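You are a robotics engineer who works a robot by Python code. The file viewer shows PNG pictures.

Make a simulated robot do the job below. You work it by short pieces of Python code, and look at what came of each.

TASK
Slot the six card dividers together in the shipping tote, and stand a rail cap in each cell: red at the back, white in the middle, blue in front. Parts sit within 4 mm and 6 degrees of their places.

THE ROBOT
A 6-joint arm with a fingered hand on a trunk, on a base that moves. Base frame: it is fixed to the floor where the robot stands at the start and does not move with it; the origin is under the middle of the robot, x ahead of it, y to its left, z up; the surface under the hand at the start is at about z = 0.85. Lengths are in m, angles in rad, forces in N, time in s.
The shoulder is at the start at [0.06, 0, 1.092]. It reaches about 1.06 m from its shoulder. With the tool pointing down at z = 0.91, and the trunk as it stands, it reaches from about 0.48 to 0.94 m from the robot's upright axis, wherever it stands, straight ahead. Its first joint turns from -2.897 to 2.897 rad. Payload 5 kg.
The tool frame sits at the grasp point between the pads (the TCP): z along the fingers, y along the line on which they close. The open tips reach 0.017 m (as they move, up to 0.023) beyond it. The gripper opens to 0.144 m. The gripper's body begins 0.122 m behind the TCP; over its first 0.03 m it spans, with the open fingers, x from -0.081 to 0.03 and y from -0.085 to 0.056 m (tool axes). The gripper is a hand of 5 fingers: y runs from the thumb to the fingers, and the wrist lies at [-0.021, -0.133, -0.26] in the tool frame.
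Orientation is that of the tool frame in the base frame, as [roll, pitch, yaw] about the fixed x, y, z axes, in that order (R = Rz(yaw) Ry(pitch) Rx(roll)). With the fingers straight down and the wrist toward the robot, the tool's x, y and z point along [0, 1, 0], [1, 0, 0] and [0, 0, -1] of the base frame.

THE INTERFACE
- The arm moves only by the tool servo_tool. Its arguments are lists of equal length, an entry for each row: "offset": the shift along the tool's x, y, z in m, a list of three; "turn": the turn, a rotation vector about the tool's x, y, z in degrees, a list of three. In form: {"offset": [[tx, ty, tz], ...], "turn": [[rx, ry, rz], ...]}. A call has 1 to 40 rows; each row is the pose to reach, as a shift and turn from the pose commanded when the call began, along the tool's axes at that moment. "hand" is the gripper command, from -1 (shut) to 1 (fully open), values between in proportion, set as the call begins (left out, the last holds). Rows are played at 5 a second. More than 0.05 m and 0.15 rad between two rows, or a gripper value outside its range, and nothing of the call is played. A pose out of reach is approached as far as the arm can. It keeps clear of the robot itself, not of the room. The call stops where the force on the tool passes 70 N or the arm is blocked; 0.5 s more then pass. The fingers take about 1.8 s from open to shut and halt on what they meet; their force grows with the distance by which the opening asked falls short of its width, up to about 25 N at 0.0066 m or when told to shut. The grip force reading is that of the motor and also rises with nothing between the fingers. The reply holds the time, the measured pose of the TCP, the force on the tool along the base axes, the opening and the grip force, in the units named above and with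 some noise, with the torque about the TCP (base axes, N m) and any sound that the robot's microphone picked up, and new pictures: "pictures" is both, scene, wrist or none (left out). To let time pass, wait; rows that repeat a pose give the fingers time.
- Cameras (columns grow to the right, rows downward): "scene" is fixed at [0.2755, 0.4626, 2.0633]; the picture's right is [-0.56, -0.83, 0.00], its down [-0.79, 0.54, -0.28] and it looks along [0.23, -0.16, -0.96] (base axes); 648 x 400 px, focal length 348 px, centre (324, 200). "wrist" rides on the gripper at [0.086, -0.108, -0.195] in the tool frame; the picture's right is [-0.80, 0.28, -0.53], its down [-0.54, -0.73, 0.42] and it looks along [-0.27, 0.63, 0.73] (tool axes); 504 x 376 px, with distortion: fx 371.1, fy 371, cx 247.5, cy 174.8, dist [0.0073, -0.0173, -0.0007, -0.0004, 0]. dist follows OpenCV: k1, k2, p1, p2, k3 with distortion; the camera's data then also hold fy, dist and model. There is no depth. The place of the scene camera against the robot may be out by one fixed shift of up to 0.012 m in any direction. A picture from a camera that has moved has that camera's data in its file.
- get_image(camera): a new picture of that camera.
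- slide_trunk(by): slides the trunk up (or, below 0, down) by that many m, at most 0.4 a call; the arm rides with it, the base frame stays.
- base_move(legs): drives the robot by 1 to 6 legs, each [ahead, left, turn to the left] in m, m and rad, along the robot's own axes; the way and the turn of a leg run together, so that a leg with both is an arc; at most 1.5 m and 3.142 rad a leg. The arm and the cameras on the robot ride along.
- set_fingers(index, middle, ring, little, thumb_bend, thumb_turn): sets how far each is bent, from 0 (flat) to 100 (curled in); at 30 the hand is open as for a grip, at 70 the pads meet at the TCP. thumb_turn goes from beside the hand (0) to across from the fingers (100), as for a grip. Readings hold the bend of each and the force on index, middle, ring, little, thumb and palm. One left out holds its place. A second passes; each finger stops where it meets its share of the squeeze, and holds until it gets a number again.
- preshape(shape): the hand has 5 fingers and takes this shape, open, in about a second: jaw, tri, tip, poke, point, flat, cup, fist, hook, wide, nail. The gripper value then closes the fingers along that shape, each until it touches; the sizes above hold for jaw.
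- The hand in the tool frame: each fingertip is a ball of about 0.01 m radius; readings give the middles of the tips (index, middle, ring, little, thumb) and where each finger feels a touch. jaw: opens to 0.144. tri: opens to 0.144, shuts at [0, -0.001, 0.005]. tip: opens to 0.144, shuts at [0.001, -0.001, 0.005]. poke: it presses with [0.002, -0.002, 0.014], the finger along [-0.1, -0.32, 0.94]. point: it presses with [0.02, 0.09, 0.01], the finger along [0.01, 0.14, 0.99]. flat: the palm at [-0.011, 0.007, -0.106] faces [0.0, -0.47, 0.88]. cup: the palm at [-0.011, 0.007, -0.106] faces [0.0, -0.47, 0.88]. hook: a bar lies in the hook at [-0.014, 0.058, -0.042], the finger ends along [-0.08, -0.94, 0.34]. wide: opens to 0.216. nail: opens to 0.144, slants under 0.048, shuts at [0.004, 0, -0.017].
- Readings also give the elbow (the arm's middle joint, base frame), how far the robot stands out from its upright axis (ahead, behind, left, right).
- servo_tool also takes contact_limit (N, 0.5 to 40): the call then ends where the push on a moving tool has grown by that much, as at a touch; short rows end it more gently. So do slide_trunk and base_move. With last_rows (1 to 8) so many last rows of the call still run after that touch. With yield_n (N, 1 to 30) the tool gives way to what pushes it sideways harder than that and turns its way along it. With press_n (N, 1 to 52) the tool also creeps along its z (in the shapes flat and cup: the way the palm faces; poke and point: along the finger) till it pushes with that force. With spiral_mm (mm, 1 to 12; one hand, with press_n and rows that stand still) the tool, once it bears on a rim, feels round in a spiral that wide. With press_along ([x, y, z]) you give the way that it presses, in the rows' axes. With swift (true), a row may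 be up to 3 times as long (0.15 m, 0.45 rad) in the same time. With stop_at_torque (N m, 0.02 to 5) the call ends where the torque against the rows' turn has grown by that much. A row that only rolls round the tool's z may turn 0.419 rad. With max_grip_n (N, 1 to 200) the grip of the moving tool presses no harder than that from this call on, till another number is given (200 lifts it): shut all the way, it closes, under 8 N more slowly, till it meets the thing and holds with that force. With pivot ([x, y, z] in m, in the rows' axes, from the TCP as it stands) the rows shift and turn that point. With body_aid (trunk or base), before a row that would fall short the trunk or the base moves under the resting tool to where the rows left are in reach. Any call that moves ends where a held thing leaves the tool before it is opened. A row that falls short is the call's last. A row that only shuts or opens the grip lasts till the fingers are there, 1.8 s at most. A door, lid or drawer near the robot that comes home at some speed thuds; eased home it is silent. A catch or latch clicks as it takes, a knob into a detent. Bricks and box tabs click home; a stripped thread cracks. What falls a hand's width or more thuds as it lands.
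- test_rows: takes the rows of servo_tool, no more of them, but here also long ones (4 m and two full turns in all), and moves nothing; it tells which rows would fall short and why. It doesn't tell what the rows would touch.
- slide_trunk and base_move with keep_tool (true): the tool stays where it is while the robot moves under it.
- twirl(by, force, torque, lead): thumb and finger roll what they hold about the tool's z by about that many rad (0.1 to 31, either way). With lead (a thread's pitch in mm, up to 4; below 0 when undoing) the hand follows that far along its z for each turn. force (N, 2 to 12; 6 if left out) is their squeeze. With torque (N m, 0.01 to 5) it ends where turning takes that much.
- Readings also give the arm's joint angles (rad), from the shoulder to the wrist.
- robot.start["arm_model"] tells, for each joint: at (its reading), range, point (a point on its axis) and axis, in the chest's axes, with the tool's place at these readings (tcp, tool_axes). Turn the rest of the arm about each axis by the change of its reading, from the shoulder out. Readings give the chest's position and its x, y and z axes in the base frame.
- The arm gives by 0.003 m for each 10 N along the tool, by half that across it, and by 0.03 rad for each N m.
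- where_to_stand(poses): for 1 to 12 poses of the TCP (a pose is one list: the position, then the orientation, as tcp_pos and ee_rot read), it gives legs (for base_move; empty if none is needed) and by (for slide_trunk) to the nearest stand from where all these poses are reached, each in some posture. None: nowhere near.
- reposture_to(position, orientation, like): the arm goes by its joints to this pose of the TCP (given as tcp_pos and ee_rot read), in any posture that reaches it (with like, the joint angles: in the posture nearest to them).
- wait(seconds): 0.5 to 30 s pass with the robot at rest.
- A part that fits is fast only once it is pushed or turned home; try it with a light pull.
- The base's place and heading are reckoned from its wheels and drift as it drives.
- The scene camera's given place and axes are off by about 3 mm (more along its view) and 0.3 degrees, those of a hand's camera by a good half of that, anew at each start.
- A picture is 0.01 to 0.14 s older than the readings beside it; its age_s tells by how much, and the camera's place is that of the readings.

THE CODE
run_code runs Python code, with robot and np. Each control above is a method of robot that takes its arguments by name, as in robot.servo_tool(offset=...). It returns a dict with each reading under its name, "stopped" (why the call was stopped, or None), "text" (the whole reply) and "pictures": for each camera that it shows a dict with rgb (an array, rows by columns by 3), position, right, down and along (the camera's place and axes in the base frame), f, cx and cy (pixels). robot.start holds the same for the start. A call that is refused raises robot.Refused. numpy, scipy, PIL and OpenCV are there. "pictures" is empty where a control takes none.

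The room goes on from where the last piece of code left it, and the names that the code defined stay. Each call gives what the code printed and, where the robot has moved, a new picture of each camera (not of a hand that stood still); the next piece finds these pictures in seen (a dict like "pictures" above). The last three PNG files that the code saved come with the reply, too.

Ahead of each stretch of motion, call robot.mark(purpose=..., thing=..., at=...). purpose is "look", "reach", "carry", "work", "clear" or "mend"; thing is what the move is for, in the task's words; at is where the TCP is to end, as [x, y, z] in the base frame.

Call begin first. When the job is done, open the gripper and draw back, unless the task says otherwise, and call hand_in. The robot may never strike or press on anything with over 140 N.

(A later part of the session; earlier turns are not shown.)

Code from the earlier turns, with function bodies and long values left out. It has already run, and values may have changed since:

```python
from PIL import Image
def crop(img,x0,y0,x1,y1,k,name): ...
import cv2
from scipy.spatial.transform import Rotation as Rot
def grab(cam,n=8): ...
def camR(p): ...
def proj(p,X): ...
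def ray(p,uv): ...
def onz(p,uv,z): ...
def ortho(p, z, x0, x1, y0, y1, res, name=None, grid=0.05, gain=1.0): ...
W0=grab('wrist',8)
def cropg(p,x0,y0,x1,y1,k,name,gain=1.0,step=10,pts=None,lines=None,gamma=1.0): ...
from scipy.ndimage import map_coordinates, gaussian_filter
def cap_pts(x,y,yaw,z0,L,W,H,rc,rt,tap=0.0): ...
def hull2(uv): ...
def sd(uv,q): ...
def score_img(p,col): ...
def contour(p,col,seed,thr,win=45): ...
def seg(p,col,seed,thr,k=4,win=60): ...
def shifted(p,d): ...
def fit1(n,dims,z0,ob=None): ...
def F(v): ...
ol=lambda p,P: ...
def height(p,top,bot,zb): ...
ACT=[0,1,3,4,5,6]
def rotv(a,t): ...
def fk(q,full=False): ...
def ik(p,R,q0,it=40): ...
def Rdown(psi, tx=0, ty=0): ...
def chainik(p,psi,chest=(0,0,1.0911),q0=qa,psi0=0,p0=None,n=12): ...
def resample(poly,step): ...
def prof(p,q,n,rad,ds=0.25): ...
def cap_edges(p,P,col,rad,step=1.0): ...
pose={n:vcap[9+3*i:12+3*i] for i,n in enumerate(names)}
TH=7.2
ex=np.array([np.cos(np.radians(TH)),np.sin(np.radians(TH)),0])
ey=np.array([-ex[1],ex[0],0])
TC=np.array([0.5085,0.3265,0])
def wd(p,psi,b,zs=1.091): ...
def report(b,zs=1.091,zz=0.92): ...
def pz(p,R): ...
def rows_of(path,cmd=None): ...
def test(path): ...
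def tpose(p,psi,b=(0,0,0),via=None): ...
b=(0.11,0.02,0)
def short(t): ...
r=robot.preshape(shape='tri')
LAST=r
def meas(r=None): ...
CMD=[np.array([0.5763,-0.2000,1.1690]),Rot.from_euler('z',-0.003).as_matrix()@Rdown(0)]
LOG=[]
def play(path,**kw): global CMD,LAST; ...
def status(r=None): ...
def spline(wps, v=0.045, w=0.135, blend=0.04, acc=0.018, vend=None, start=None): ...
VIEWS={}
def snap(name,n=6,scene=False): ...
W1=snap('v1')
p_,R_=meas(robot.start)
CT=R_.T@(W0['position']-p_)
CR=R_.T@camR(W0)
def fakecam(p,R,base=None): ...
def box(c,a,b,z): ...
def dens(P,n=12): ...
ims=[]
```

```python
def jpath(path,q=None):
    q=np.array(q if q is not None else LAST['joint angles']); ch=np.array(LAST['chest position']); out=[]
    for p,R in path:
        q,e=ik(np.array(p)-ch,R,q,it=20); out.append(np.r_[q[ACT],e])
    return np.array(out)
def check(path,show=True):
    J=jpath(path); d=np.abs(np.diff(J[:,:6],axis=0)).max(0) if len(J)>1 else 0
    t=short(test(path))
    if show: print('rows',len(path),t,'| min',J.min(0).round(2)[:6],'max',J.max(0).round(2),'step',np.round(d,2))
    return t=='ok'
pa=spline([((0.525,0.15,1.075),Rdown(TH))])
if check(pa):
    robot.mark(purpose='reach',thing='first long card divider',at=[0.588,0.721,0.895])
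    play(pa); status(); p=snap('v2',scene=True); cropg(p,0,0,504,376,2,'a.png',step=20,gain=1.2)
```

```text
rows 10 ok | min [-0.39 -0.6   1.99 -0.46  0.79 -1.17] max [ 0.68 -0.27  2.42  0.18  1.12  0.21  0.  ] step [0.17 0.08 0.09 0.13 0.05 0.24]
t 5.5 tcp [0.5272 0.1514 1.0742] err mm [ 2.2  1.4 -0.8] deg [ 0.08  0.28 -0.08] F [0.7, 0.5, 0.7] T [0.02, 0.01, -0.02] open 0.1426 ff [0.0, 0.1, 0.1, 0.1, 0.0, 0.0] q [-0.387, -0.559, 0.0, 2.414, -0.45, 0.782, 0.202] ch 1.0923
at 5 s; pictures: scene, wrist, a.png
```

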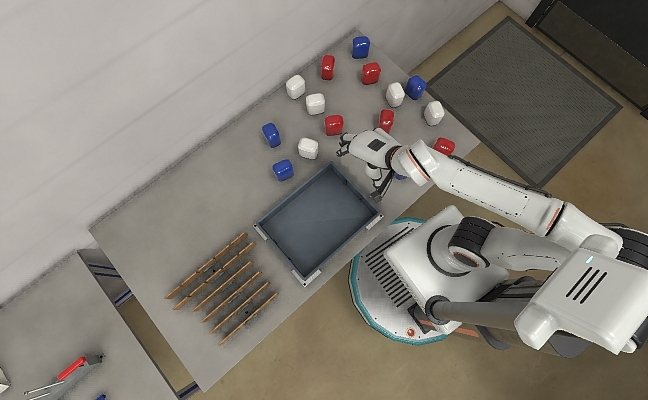

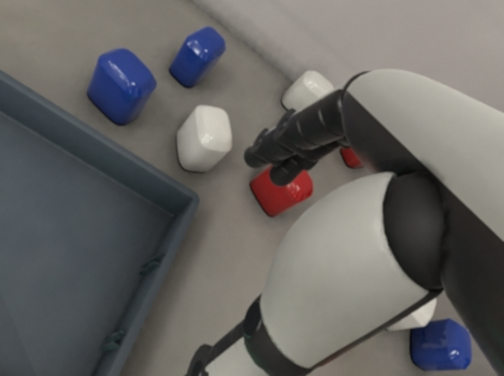

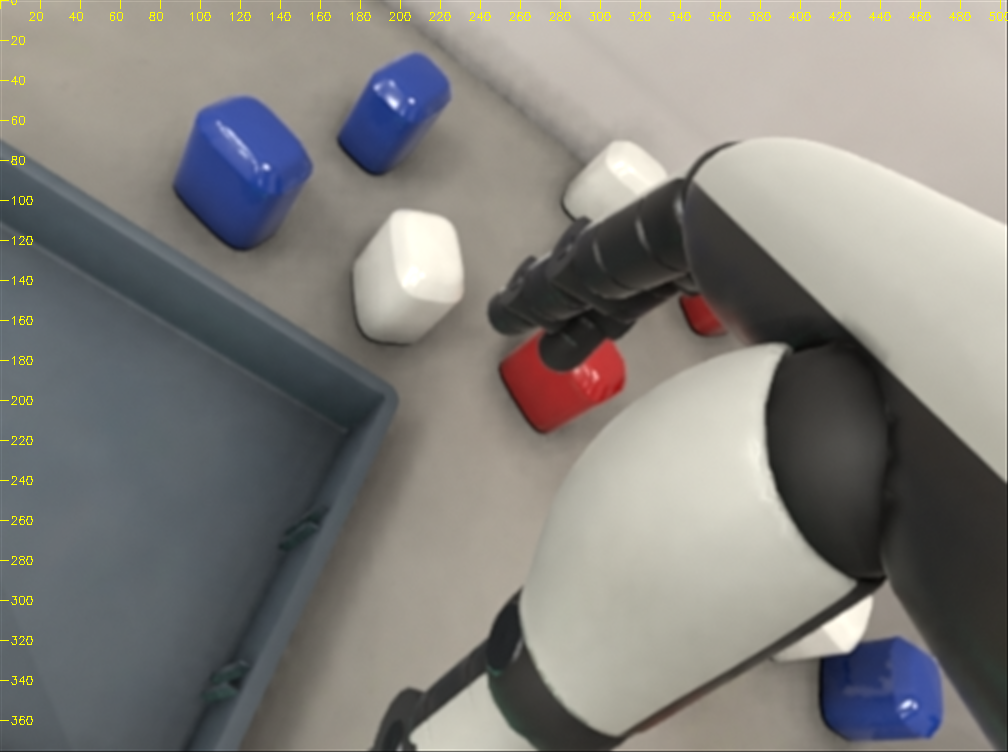

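```python
cropg(VIEWS['v2'],80,170,220,376,6,'a.png',gain=2.2)
pa=spline([((0.51,0.46,1.03),Rdown(TH))])
if check(pa):
    play(pa); status(); p=snap('v3',scene=True); cropg(p,0,0,504,376,2,'b.png',step=20,gain=1.3)
```

```text
rows 9 ok | min [-1.08 -0.54  1.94 -0.98  0.78  0.3 ] max [-0.44  0.1   2.41 -0.51  0.97  1.12  0.  ] step [0.13 0.1  0.09 0.11 0.03 0.19]
t 7.7 tcp [0.5124 0.4607 1.0295] err mm [ 2.4  0.7 -0.5] deg [-0.25  0.12  0.03] F [0.0, 0.0, -0.2] T [0.0, 0.03, 0.03] open 0.1426 ff [0.0, 0.1, 0.0, 0.1, 0.0, 0.1] q [-1.079, 0.098, 0.0, 1.936, -0.979, 0.979, 1.112] ch 1.0912
at 8 s; pictures: scene, wrist, a.png, b.png
```

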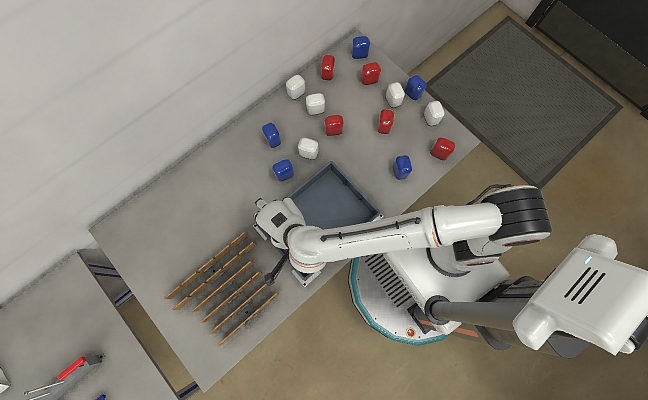

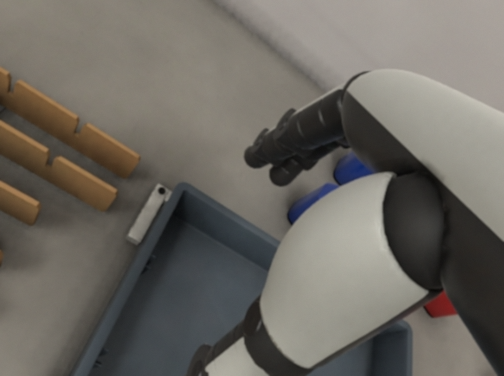

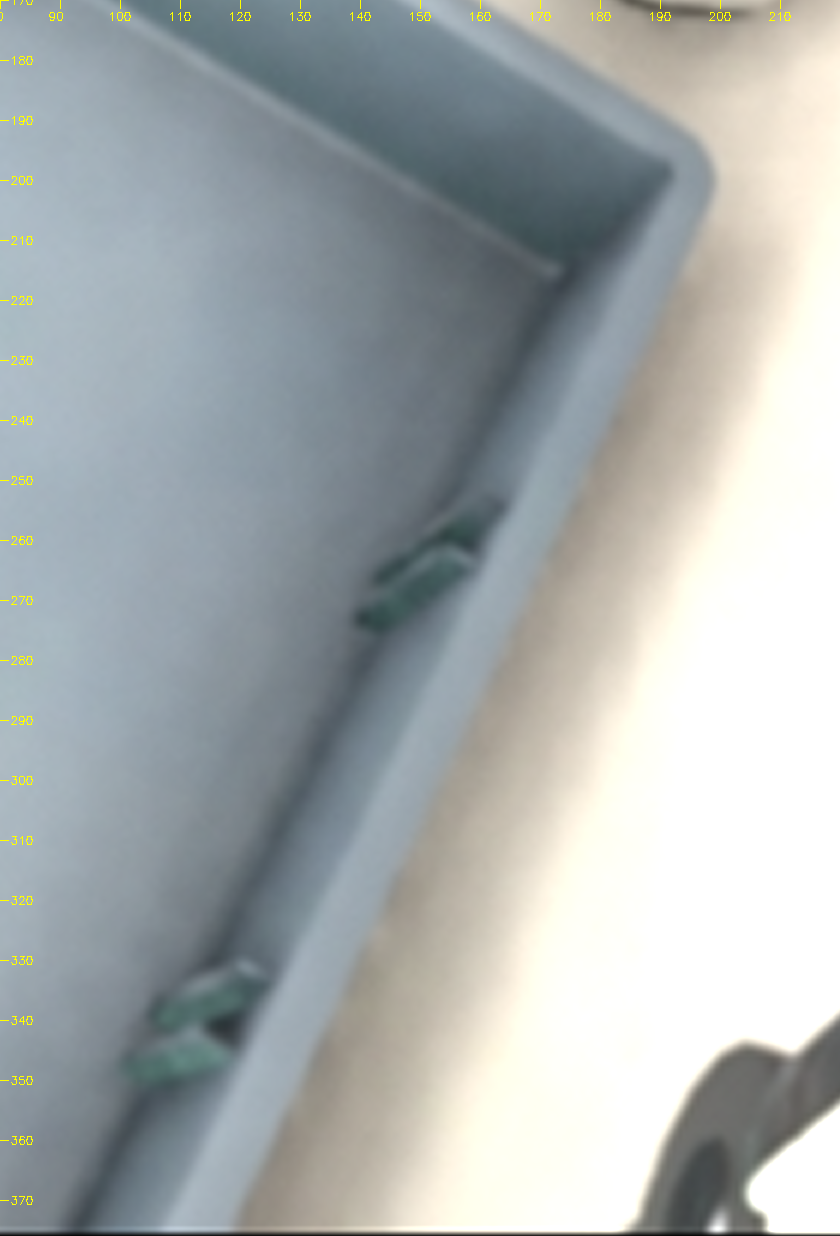

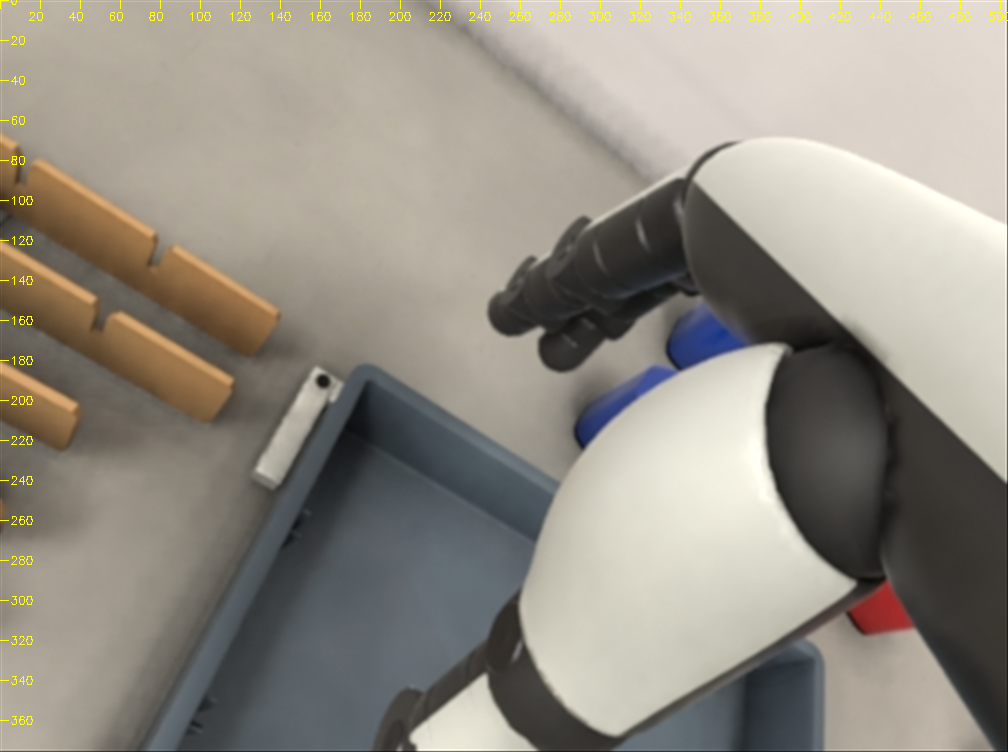

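```python
cropg(VIEWS['v3'],60,165,220,376,6,'a.png',gain=2.2)
cropg(VIEWS['v3'],0,55,160,240,6,'b.png',gain=1.4)
pa=spline([((0.555,0.67,0.985),Rdown(TH))])
if check(pa):
    play(pa,hand=-0.62); status(); print(LAST['fingertips'],LAST['bend']); p=snap('v4',scene=True); cropg(p,0,0,504,376,2.5,'c.png',step=20,gain=1.3)
```

```text
rows 7 ok | min [-1.17  0.14  1.16 -0.99  0.98  1.01] max [-1.09  0.72  1.9  -0.99  1.19  1.13  0.  ] step [0.02 0.12 0.16 0.   0.05 0.04]
t 10.2 tcp [0.5536 0.6705 0.9842] err mm [-1.4  0.5 -0.8] deg [ 0.1   0.16 -0.03] F [-0.1, 0.2, -0.3] T [0.01, 0.03, -0.02] open 0.0272 ff [0.0, 0.0, 0.1, 0.0, 0.0, 0.1] q [-1.173, 0.716, 0.0, 1.161, -0.984, 1.189, 1.007] ch 1.0915
[[0.0121, 0.022, 0.0055], [-0.0122, 0.0222, 0.0051], [-0.0349, -0.0105, -0.0797], [-0.0522, -0.0109, -0.0879], [0.0001, -0.0234, 0.0042]] [64.0, 64.0, 95.0, 96.0, 62.0, 100.0]
at 10 s; pictures: scene, wrist, a.png, b.png, c.png
```

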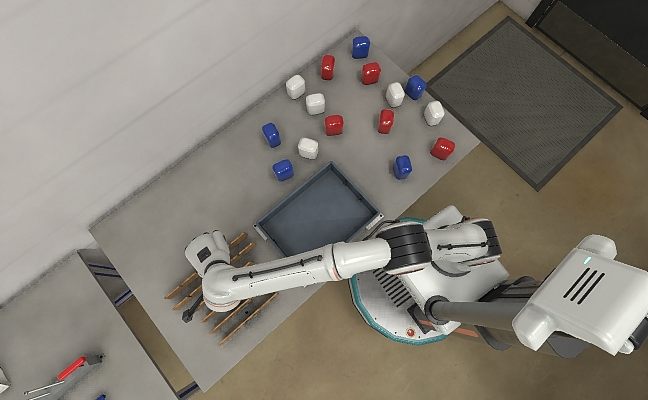

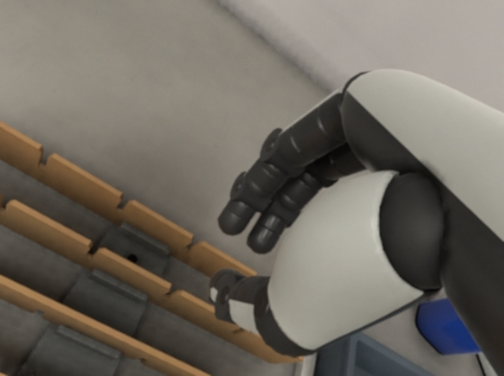

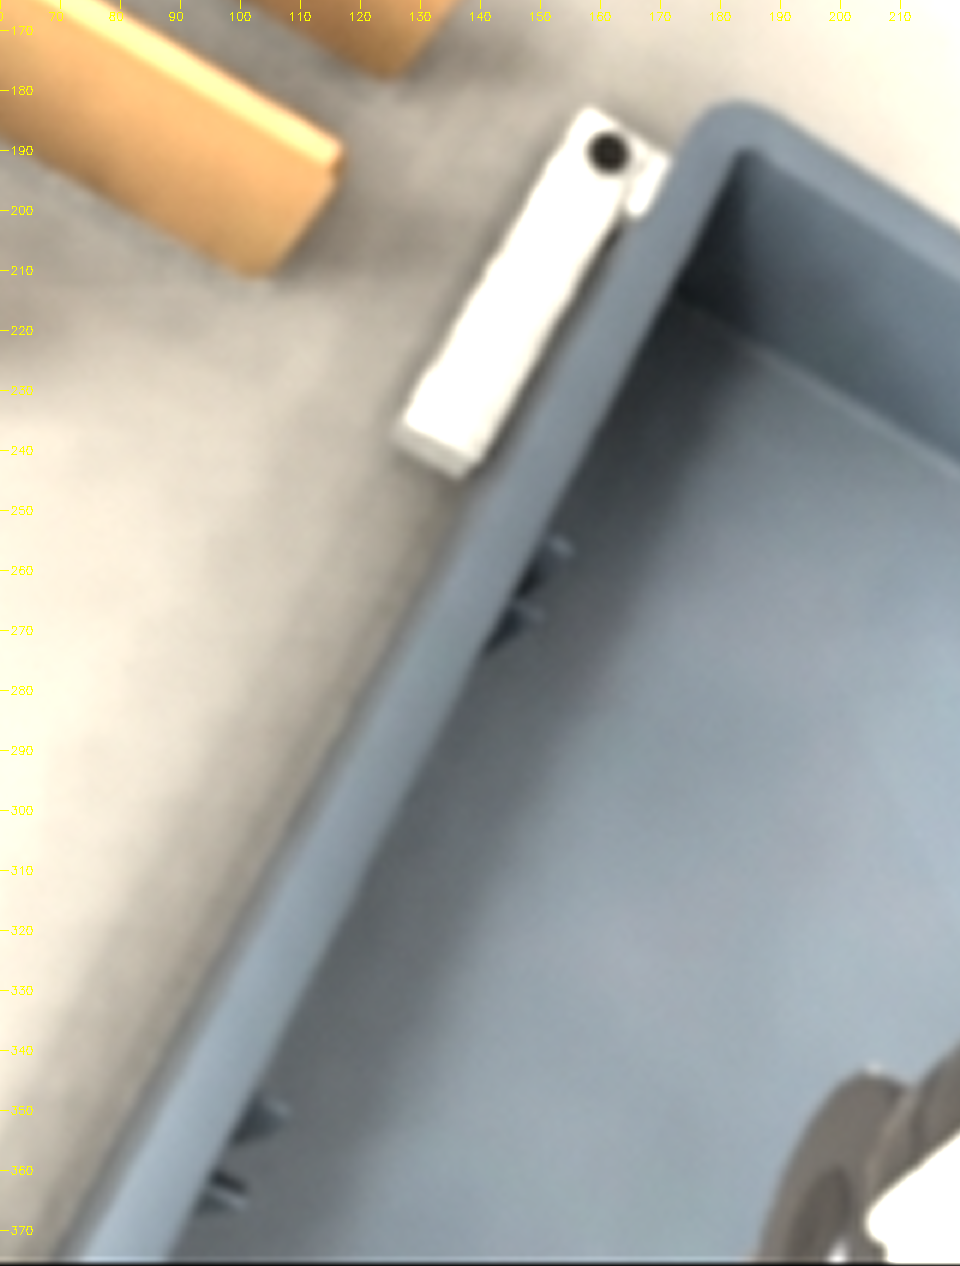

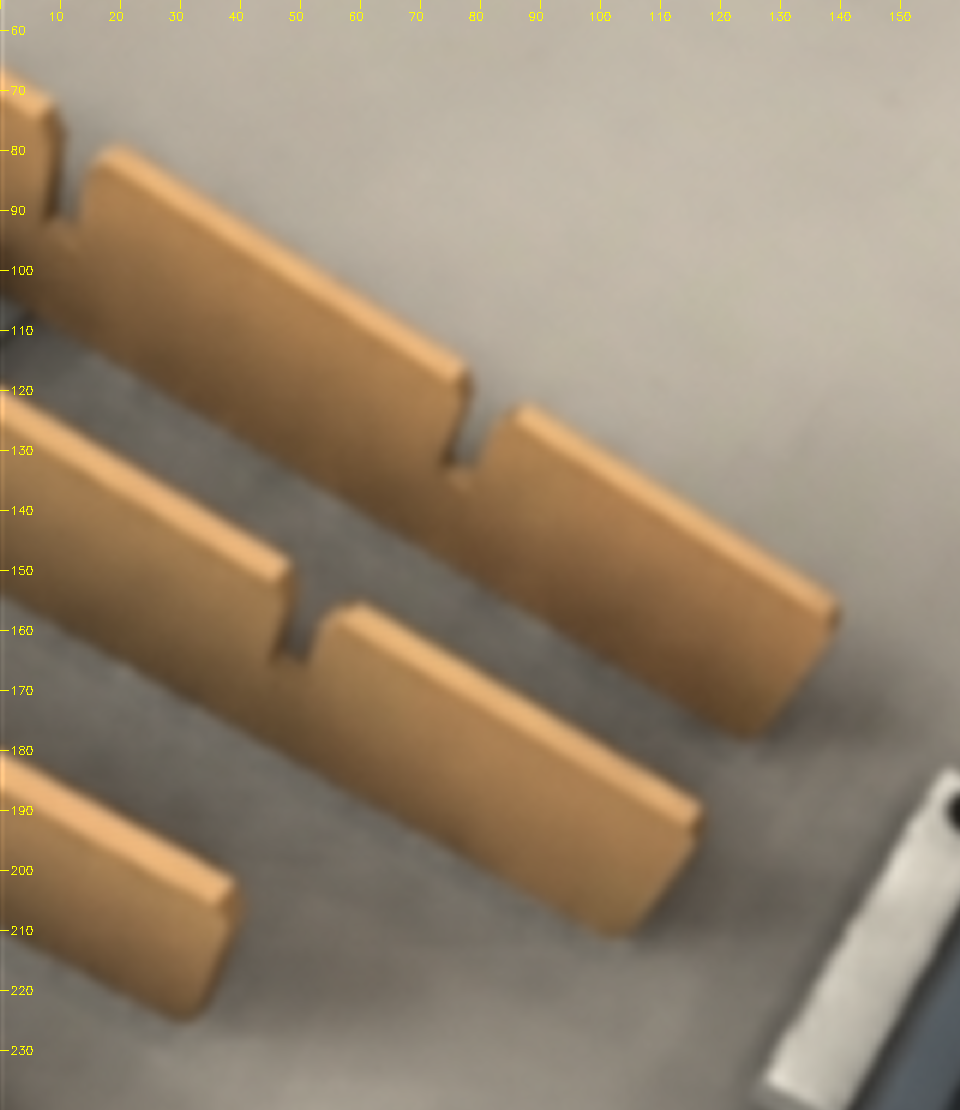

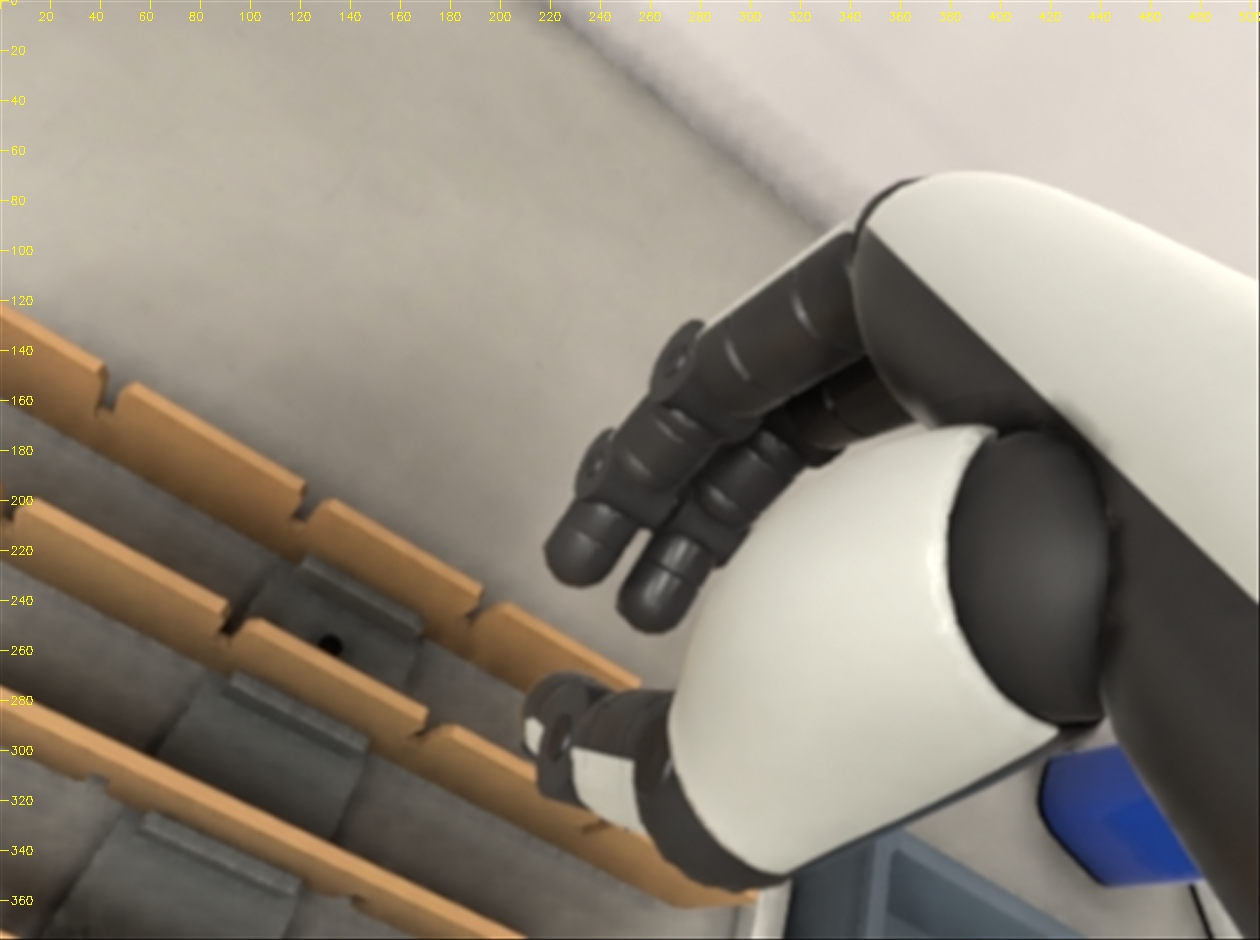

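```python
def camtool(p,pose_):
    p_,R_=pose_; return (R_.T@(p['position']-p_)*1e3).round(1),np.degrees(Rot.from_matrix(CR.T@R_.T@camR(p)).as_rotvec()).round(2)
for n in ['v1','v2','v3','v4']:
    p=VIEWS[n]; r=p['r']; 
    a,b=fk(np.array(r['joint angles'])); CA=np.array(r['chest axes']).T
    print(n,'meas',*camtool(p,meas(r)),'| cmd',*camtool(p,p['cmd']),'| fk',*camtool(p,(CA@a+r['chest position'],CA@b)),r['chest position'],r['robot x, y, heading'])
for i in range(3):
    p=robot.get_image(camera='wrist')['pictures']['wrist']; print(p['position'],p['along'])
print(seen['wrist']['position'],seen['wrist']['along'])
p=VIEWS['v4']
cropg(p,190,190,300,330,8,'a.png',gain=1.5,pts=proj(p,meas()[0]+np.array(LAST['fingertips'])[[0,1,4]]@meas()[1].T))
cropg(p,0,115,150,280,7,'b.png',gain=1.4)
cropg(p,0,260,220,376,6,'c.png',gain=1.6)
```

```text
v1 meas [  88.3 -108.4 -194.5] [0.08 0.07 0.09] | cmd [  88.2 -108.3 -194.7] [0.04 0.03 0.15] | fk [  88.2 -109.1 -193.6] [0.04 0.03 0.08] [0.1062, 0.0175, 1.0919] [0.1038, 0.0166, -0.0]
v2 meas [  87.  -108.3 -194. ] [0.38 0.05 0.09] | cmd [  87.8 -104.9 -193.9] [ 0.16 -0.14  0.16] | fk [  86.5 -106.1 -193.1] [ 0.18 -0.04  0.07] [0.1049, 0.0195, 1.0923] [0.1037, 0.0166, -0.0]
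v3 meas [  86.4 -108.3 -194.1] [ 0.14 -0.05  0.28] | cmd [  87.5 -105.4 -193.5] [-0.03  0.02  0.08] | fk [  86.9 -108.5 -193.2] [ 0.12 -0.05  0.13] [0.1066, 0.0199, 1.0912] [0.1037, 0.0166, -0.0]
v4 meas [  87.6 -108.  -194.8] [ 0.22 -0.06  0.15] | cmd [  87.9 -108.7 -194.5] [ 0.12 -0.22  0.2 ] | fk [  87.5 -107.4 -194.6] [ 0.24 -0.16  0.19] [0.1056, 0.0201, 1.0915] [0.1037, 0.0166, -0.0]
[0.4361 0.7436 1.1795] [ 0.6541 -0.184  -0.7336]
[0.4361 0.7436 1.1795] [ 0.6541 -0.184  -0.7336]
[0.4361 0.7436 1.1795] [ 0.6541 -0.184  -0.7336]
[0.4361 0.7436 1.1795] [ 0.6541 -0.184  -0.7336]
at 10 s; pictures: a.png, b.png, c.png
```

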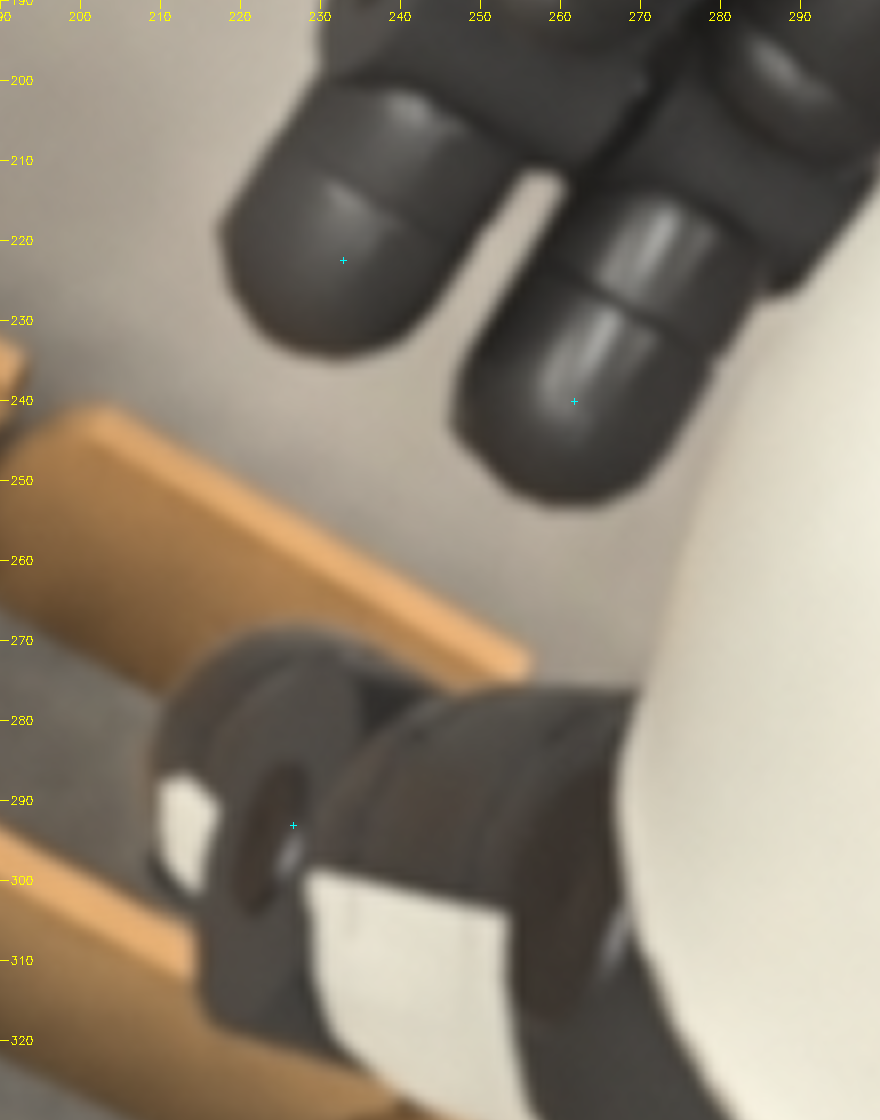

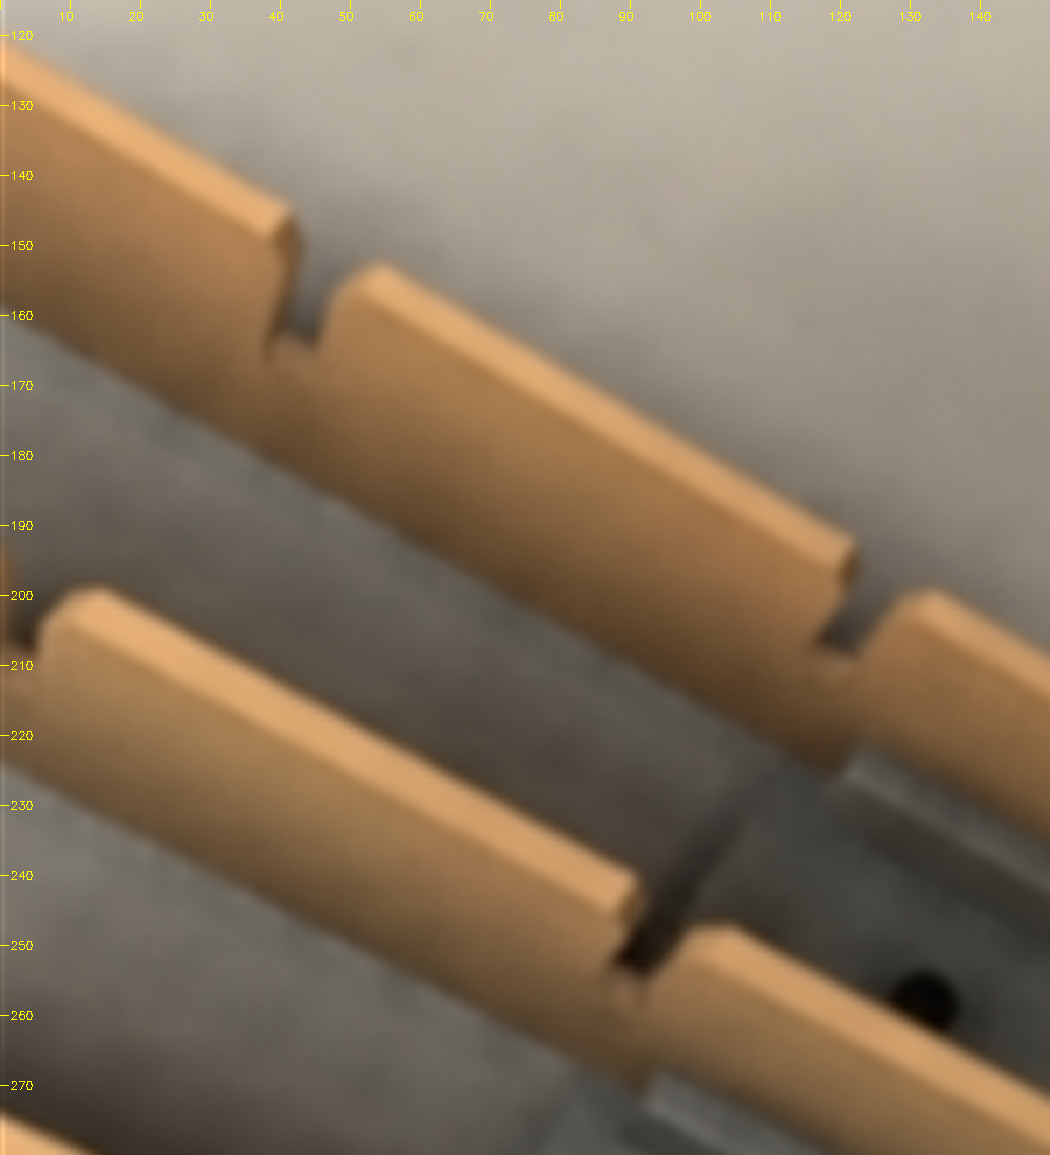

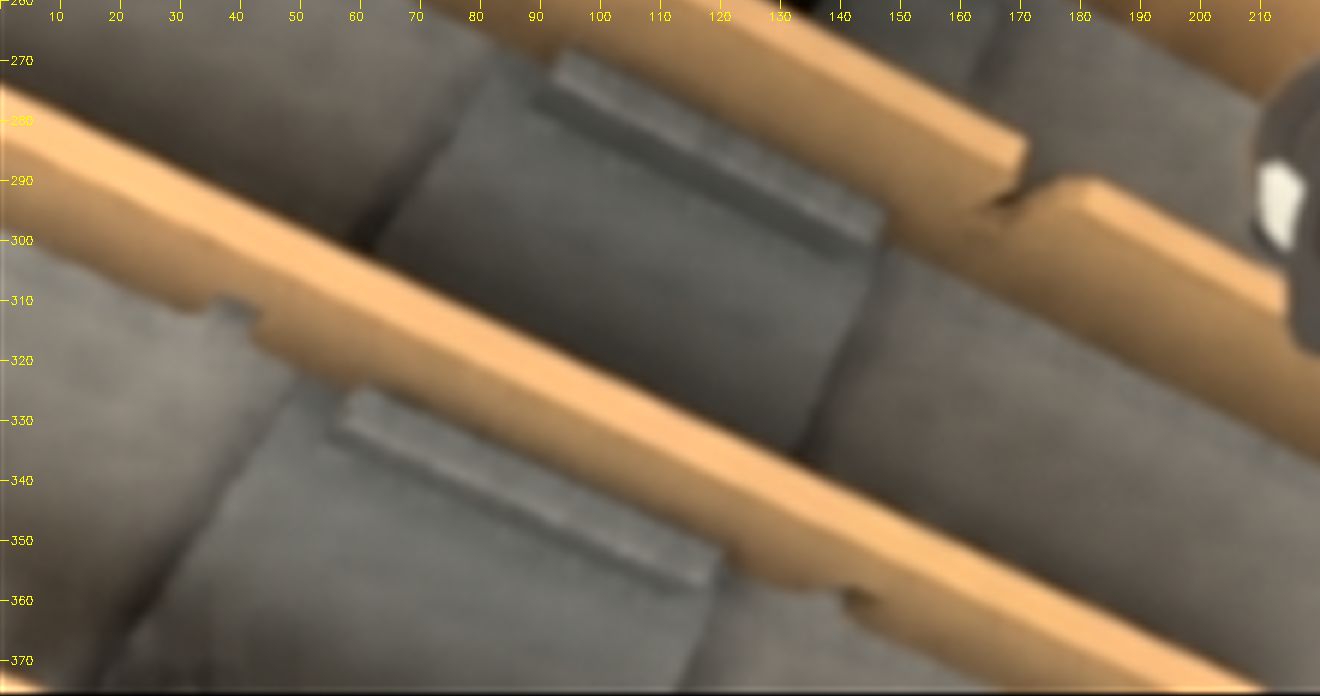

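```python
def mount():
    ts=[];rs=[]
    for p,r in [(W0,robot.start)]+[(p,p['r']) for n,p in VIEWS.items() if 'r' in p]:
        p_,R_=meas(r); M=R_.T@camR(p); rs.append(M); ts.append(camR(p).T@(p_-p['position']))
    CRm=Rot.from_matrix(np.array(rs)).mean().as_matrix(); t=np.mean(ts,0)
    return -CRm@t,CRm,np.std(ts,0)
CT,CR,sd_=mount(); print(CT,sd_)
def tcp_of(p):
    R=camR(p)@CR.T; return p['position']-R@CT,R
def adj(p,d):   # d: shift (camera axes) and rotation (camera axes, rad)
    q=dict(p); M=camR(p); q['position']=p['position']+M@d[:3]; M=M@Rot.from_rotvec(d[3:6]).as_matrix(); q['right'],q['down'],q['along']=M.T; return q
def fproj(p,X):
    c=(X-p['position'])@np.array([p['right'],p['down'],p['along']]).T
    x=c[:,0]/c[:,2]; y=c[:,1]/c[:,2]
    if 'dist' in p:
        k1,k2,p1,p2,k3=p['dist']; r2=x*x+y*y; f=1+k1*r2+k2*r2*r2
        x,y=x*f+2*p1*x*y+p2*(r2+2*x*x), y*f+p1*(r2+2*y*y)+2*p2*x*y
    return np.stack([p['f']*x+p['cx'],p.get('fy',p['f'])*y+p['cy']],1)
def Rz(a): return rotv(np.array([0,0,1.]),a)
# hand masks (polygons in wrist picture)
HOPEN=np.array([(238,150),(258,122),(290,103),(338,83),(360,63),(410,63),(504,105),(504,376),(452,376),(438,300),(380,340),(322,376),(178,376),(194,338),(240,312),(258,275),(278,222),(300,200),(268,190),(262,175),(242,172)])
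HSHUT=np.array([(205,250),(212,212),(228,172),(265,123),(338,83),(360,63),(410,63),(504,105),(504,376),(478,376),(436,298),(312,360),(270,350),(210,325),(202,290)])
def free(p,uv):
    h,w=p['rgb'].shape[:2]
    ok=(uv[:,0]>4)&(uv[:,1]>4)&(uv[:,0]<w-5)&(uv[:,1]<h-5)
    for poly in p.get('occ',[]):
        pl=np.array(poly,np.float32)
        ok&=np.array([cv2.pointPolygonTest(pl,(float(a),float(b)),False)<0 for a,b in uv])
    return ok
def chan(v,kind):
    if kind=='lum': return v.mean(-1)
    if kind=='or': return v[...,0]-v[...,2]
    if kind=='orn': return (v[...,0]-v[...,2])/(v.mean(-1)+15)*100
def find(p,A,B,kind,out,sign,rad,step=2.0,thr=0.6,trim=0.0):
    # edge A-B (3D); out: 3D direction; sign=+1: channel rises along out. returns (t, image point, normal)
    t=np.linspace(0,1,400); X=A+t[:,None]*(B-A)
    c=(X-p['position'])@camR(p); good=(c[:,2]>0.05)&(np.hypot(c[:,0],c[:,1])<1.2*c[:,2])
    if good.sum()<3: return None
    t=t[good]; uv=fproj(p,X[good]); s=np.r_[0,np.cumsum(np.linalg.norm(np.diff(uv,axis=0),axis=1))]
    if s[-1]<2*trim+0.5: return None
    t=np.interp(np.arange(trim,s[-1]-trim,step),s,t); X=A+t[:,None]*(B-A); uv=fproj(p,X)
    d=fproj(p,X+1e-4*(B-A)/np.linalg.norm(B-A))-uv; d/=np.linalg.norm(d,axis=1,keepdims=True); n=np.c_[d[:,1],-d[:,0]]
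    n*=np.sign(np.sum(n*(fproj(p,X+1e-4*np.array(out))-uv),1))[:,None]
    ok=free(p,uv)
    if ok.sum()<1: return None
    t,uv,n,d=t[ok],uv[ok],n[ok],d[ok]
    s,v=prof(p,uv,n,rad,0.2); v=(v+prof(p,uv+0.7*d,n,rad,0.2)[1]+prof(p,uv-0.7*d,n,rad,0.2)[1])/3
    g=gaussian_filter(np.gradient(chan(v,kind),axis=1)/0.2*sign,(0,2.0),mode='nearest'); i=g.argmax(1); ok=(i>0)&(i<len(s)-1)&(g.max(1)>thr)
    if ok.sum()<1: return None
    i=np.clip(i,1,len(s)-2); k=np.arange(len(i)); a,b,c=g[k,i-1],g[k,i],g[k,i+1]; ss=s[i]+0.2*0.5*(a-c)/np.minimum(a-2*b+c,-1e-9)
    return t[ok],(uv+n*ss[:,None])[ok],n[ok]
PAR=dict(tx=0.5085,ty=0.3265,tth=np.radians(7.2),tA=0.1185,tB=0.1635,tw=0.008,zr=0.907,zf=0.855,
         cH=0.05,cT=0.004,cL=0.162,cS=0.117,pitch=0.0667,sw=0.003,ch=0.002,zc=0.905,spitch=0.08)
for k,(x,y) in enumerate([(0.5882,0.7213),(0.544,0.7158),(0.4984,0.7103),(0.4545,0.7045),(0.4103,0.6984),(0.3646,0.6919)]):
    PAR.update({'c%dx'%k:x-0.002,'c%dy'%k:y,'c%da'%k:np.radians(7.2),'c%dt'%k:0.0})
def TF(P): return np.array([P['tx'],P['ty'],0]),Rz(P['tth'])
def tote_edges(P):
    c,R=TF(P); A,B,w,zr,zf=P['tA'],P['tB'],P['tw'],P['zr'],P['zf']; m=0.008
    E={'bi':((A,-B+m,zr),(A,B-m,zr),(1,0,0),'lum',1),'fi':((-A,-B+m,zr),(-A,B-m,zr),(-1,0,0),'lum',1),
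       'li':((-A+m,B,zr),(A-m,B,zr),(0,1,0),'lum',1),'ri':((-A+m,-B,zr),(A-m,-B,zr),(0,-1,0),'lum',1),
       'bo':((A+w,-B+m,zr),(A+w,B-m,zr),(1,0,0),'or',1),'fo':((-A-w,-B+m,zr),(-A-w,B-m,zr),(-1,0,0),'or',1),
       'lo':((-A+m,B+w,zr),(A-m,B+w,zr),(0,1,0),'or',1),'ro':((-A+m,-B-w,zr),(A-m,-B-w,zr),(0,-1,0),'or',1),
       'bf':((A,-B+m,zf),(A,B-m,zf),(0,0,1),'lum',-1)}
    return {k:(c+R@np.array(a),c+R@np.array(b),R@np.array(o,float),kd,s) for k,(a,b,o,kd,s) in E.items()}
def card_pose(P,k):
    return np.array([P['c%dx'%k],P['c%dy'%k],P['zc']]),Rz(P['c%da'%k])@rotv(np.array([0,1.,0]),P['c%dt'%k])
def card_edges(P,c,R,long,tag=''):
    # card frame: x thickness, y length, z up; origin mid top
    T=P['cT']/2;H=P['cH'];E={}
    if long:
        L=P['cL']; ys=(np.arange(4)-1.5)*P['pitch']; w=P['sw']+P['ch']
        b=np.r_[-L,np.c_[ys-w,ys+w].ravel(),L].reshape(-1,2)
    else: L=P['cS']; b=np.array([[-L,L]])
    for i,(a0,a1) in enumerate(b):
        E['tf%d'%i]=((T,a0+.003,0),(T,a1-.003,0),(1,0,0),'or',-1)
        E['tn%d'%i]=((-T,a0+.003,0),(-T,a1-.003,0),(1,0,0),'lum',1)
        E['em%d'%i]=((-T*.5,a0,0),(T*.5,a0,0),(0,-1,0),'or',-1)
        E['ep%d'%i]=((-T*.5,a1,0),(T*.5,a1,0),(0,1,0),'or',-1)
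    o=0.035 if long else 0.05
    E['bm']=((-T,-L+.008,-H),(-T,-o,-H),(0,0,-1),'orn',-1); E['bp']=((-T,o,-H),(-T,L-.008,-H),(0,0,-1),'orn',-1)
    return {tag+k:(c+R@np.array(a),c+R@np.array(b),R@np.array(o,float),kd,s) for k,(a,b,o,kd,s) in E.items()}
def all_edges(P):
    E=tote_edges(P)
    for k in range(6): E.update(card_edges(P,*card_pose(P,k),k<2,'c%d'%k))
    return E
for n in ['v1','v2','v3']: VIEWS[n]['occ']=[HOPEN]
VIEWS['v4']['occ']=[HSHUT]; W0['occ']=[HOPEN]
def draw(p,E,box_,k,name,gain=1.5,pts=None):
    L=[]
    for a,b,*_ in E.values():
        X=a+np.linspace(0,1,20)[:,None]*(b-a); c=(X-p['position'])@camR(p); g=(c[:,2]>0.05)&(np.hypot(c[:,0],c[:,1])<1.2*c[:,2])
        if g.sum()>1: L.append(fproj(p,X[g]))
    return cropg(p,*box_,k,name,gain=gain,lines=L,step=20,pts=pts)
E=all_edges(PAR)
draw(VIEWS['v2'],E,(0,60,230,376),3,'a.png');draw(VIEWS['v3'],E,(0,50,430,376),3,'b.png');draw(VIEWS['v4'],E,(0,110,430,376),3,'c.png');
```

```text
[ 0.08724259 -0.10824611 -0.19417626] [0.00025791 0.00079641 0.00044265]
at 10 s; pictures: a.png, b.png, c.png
```

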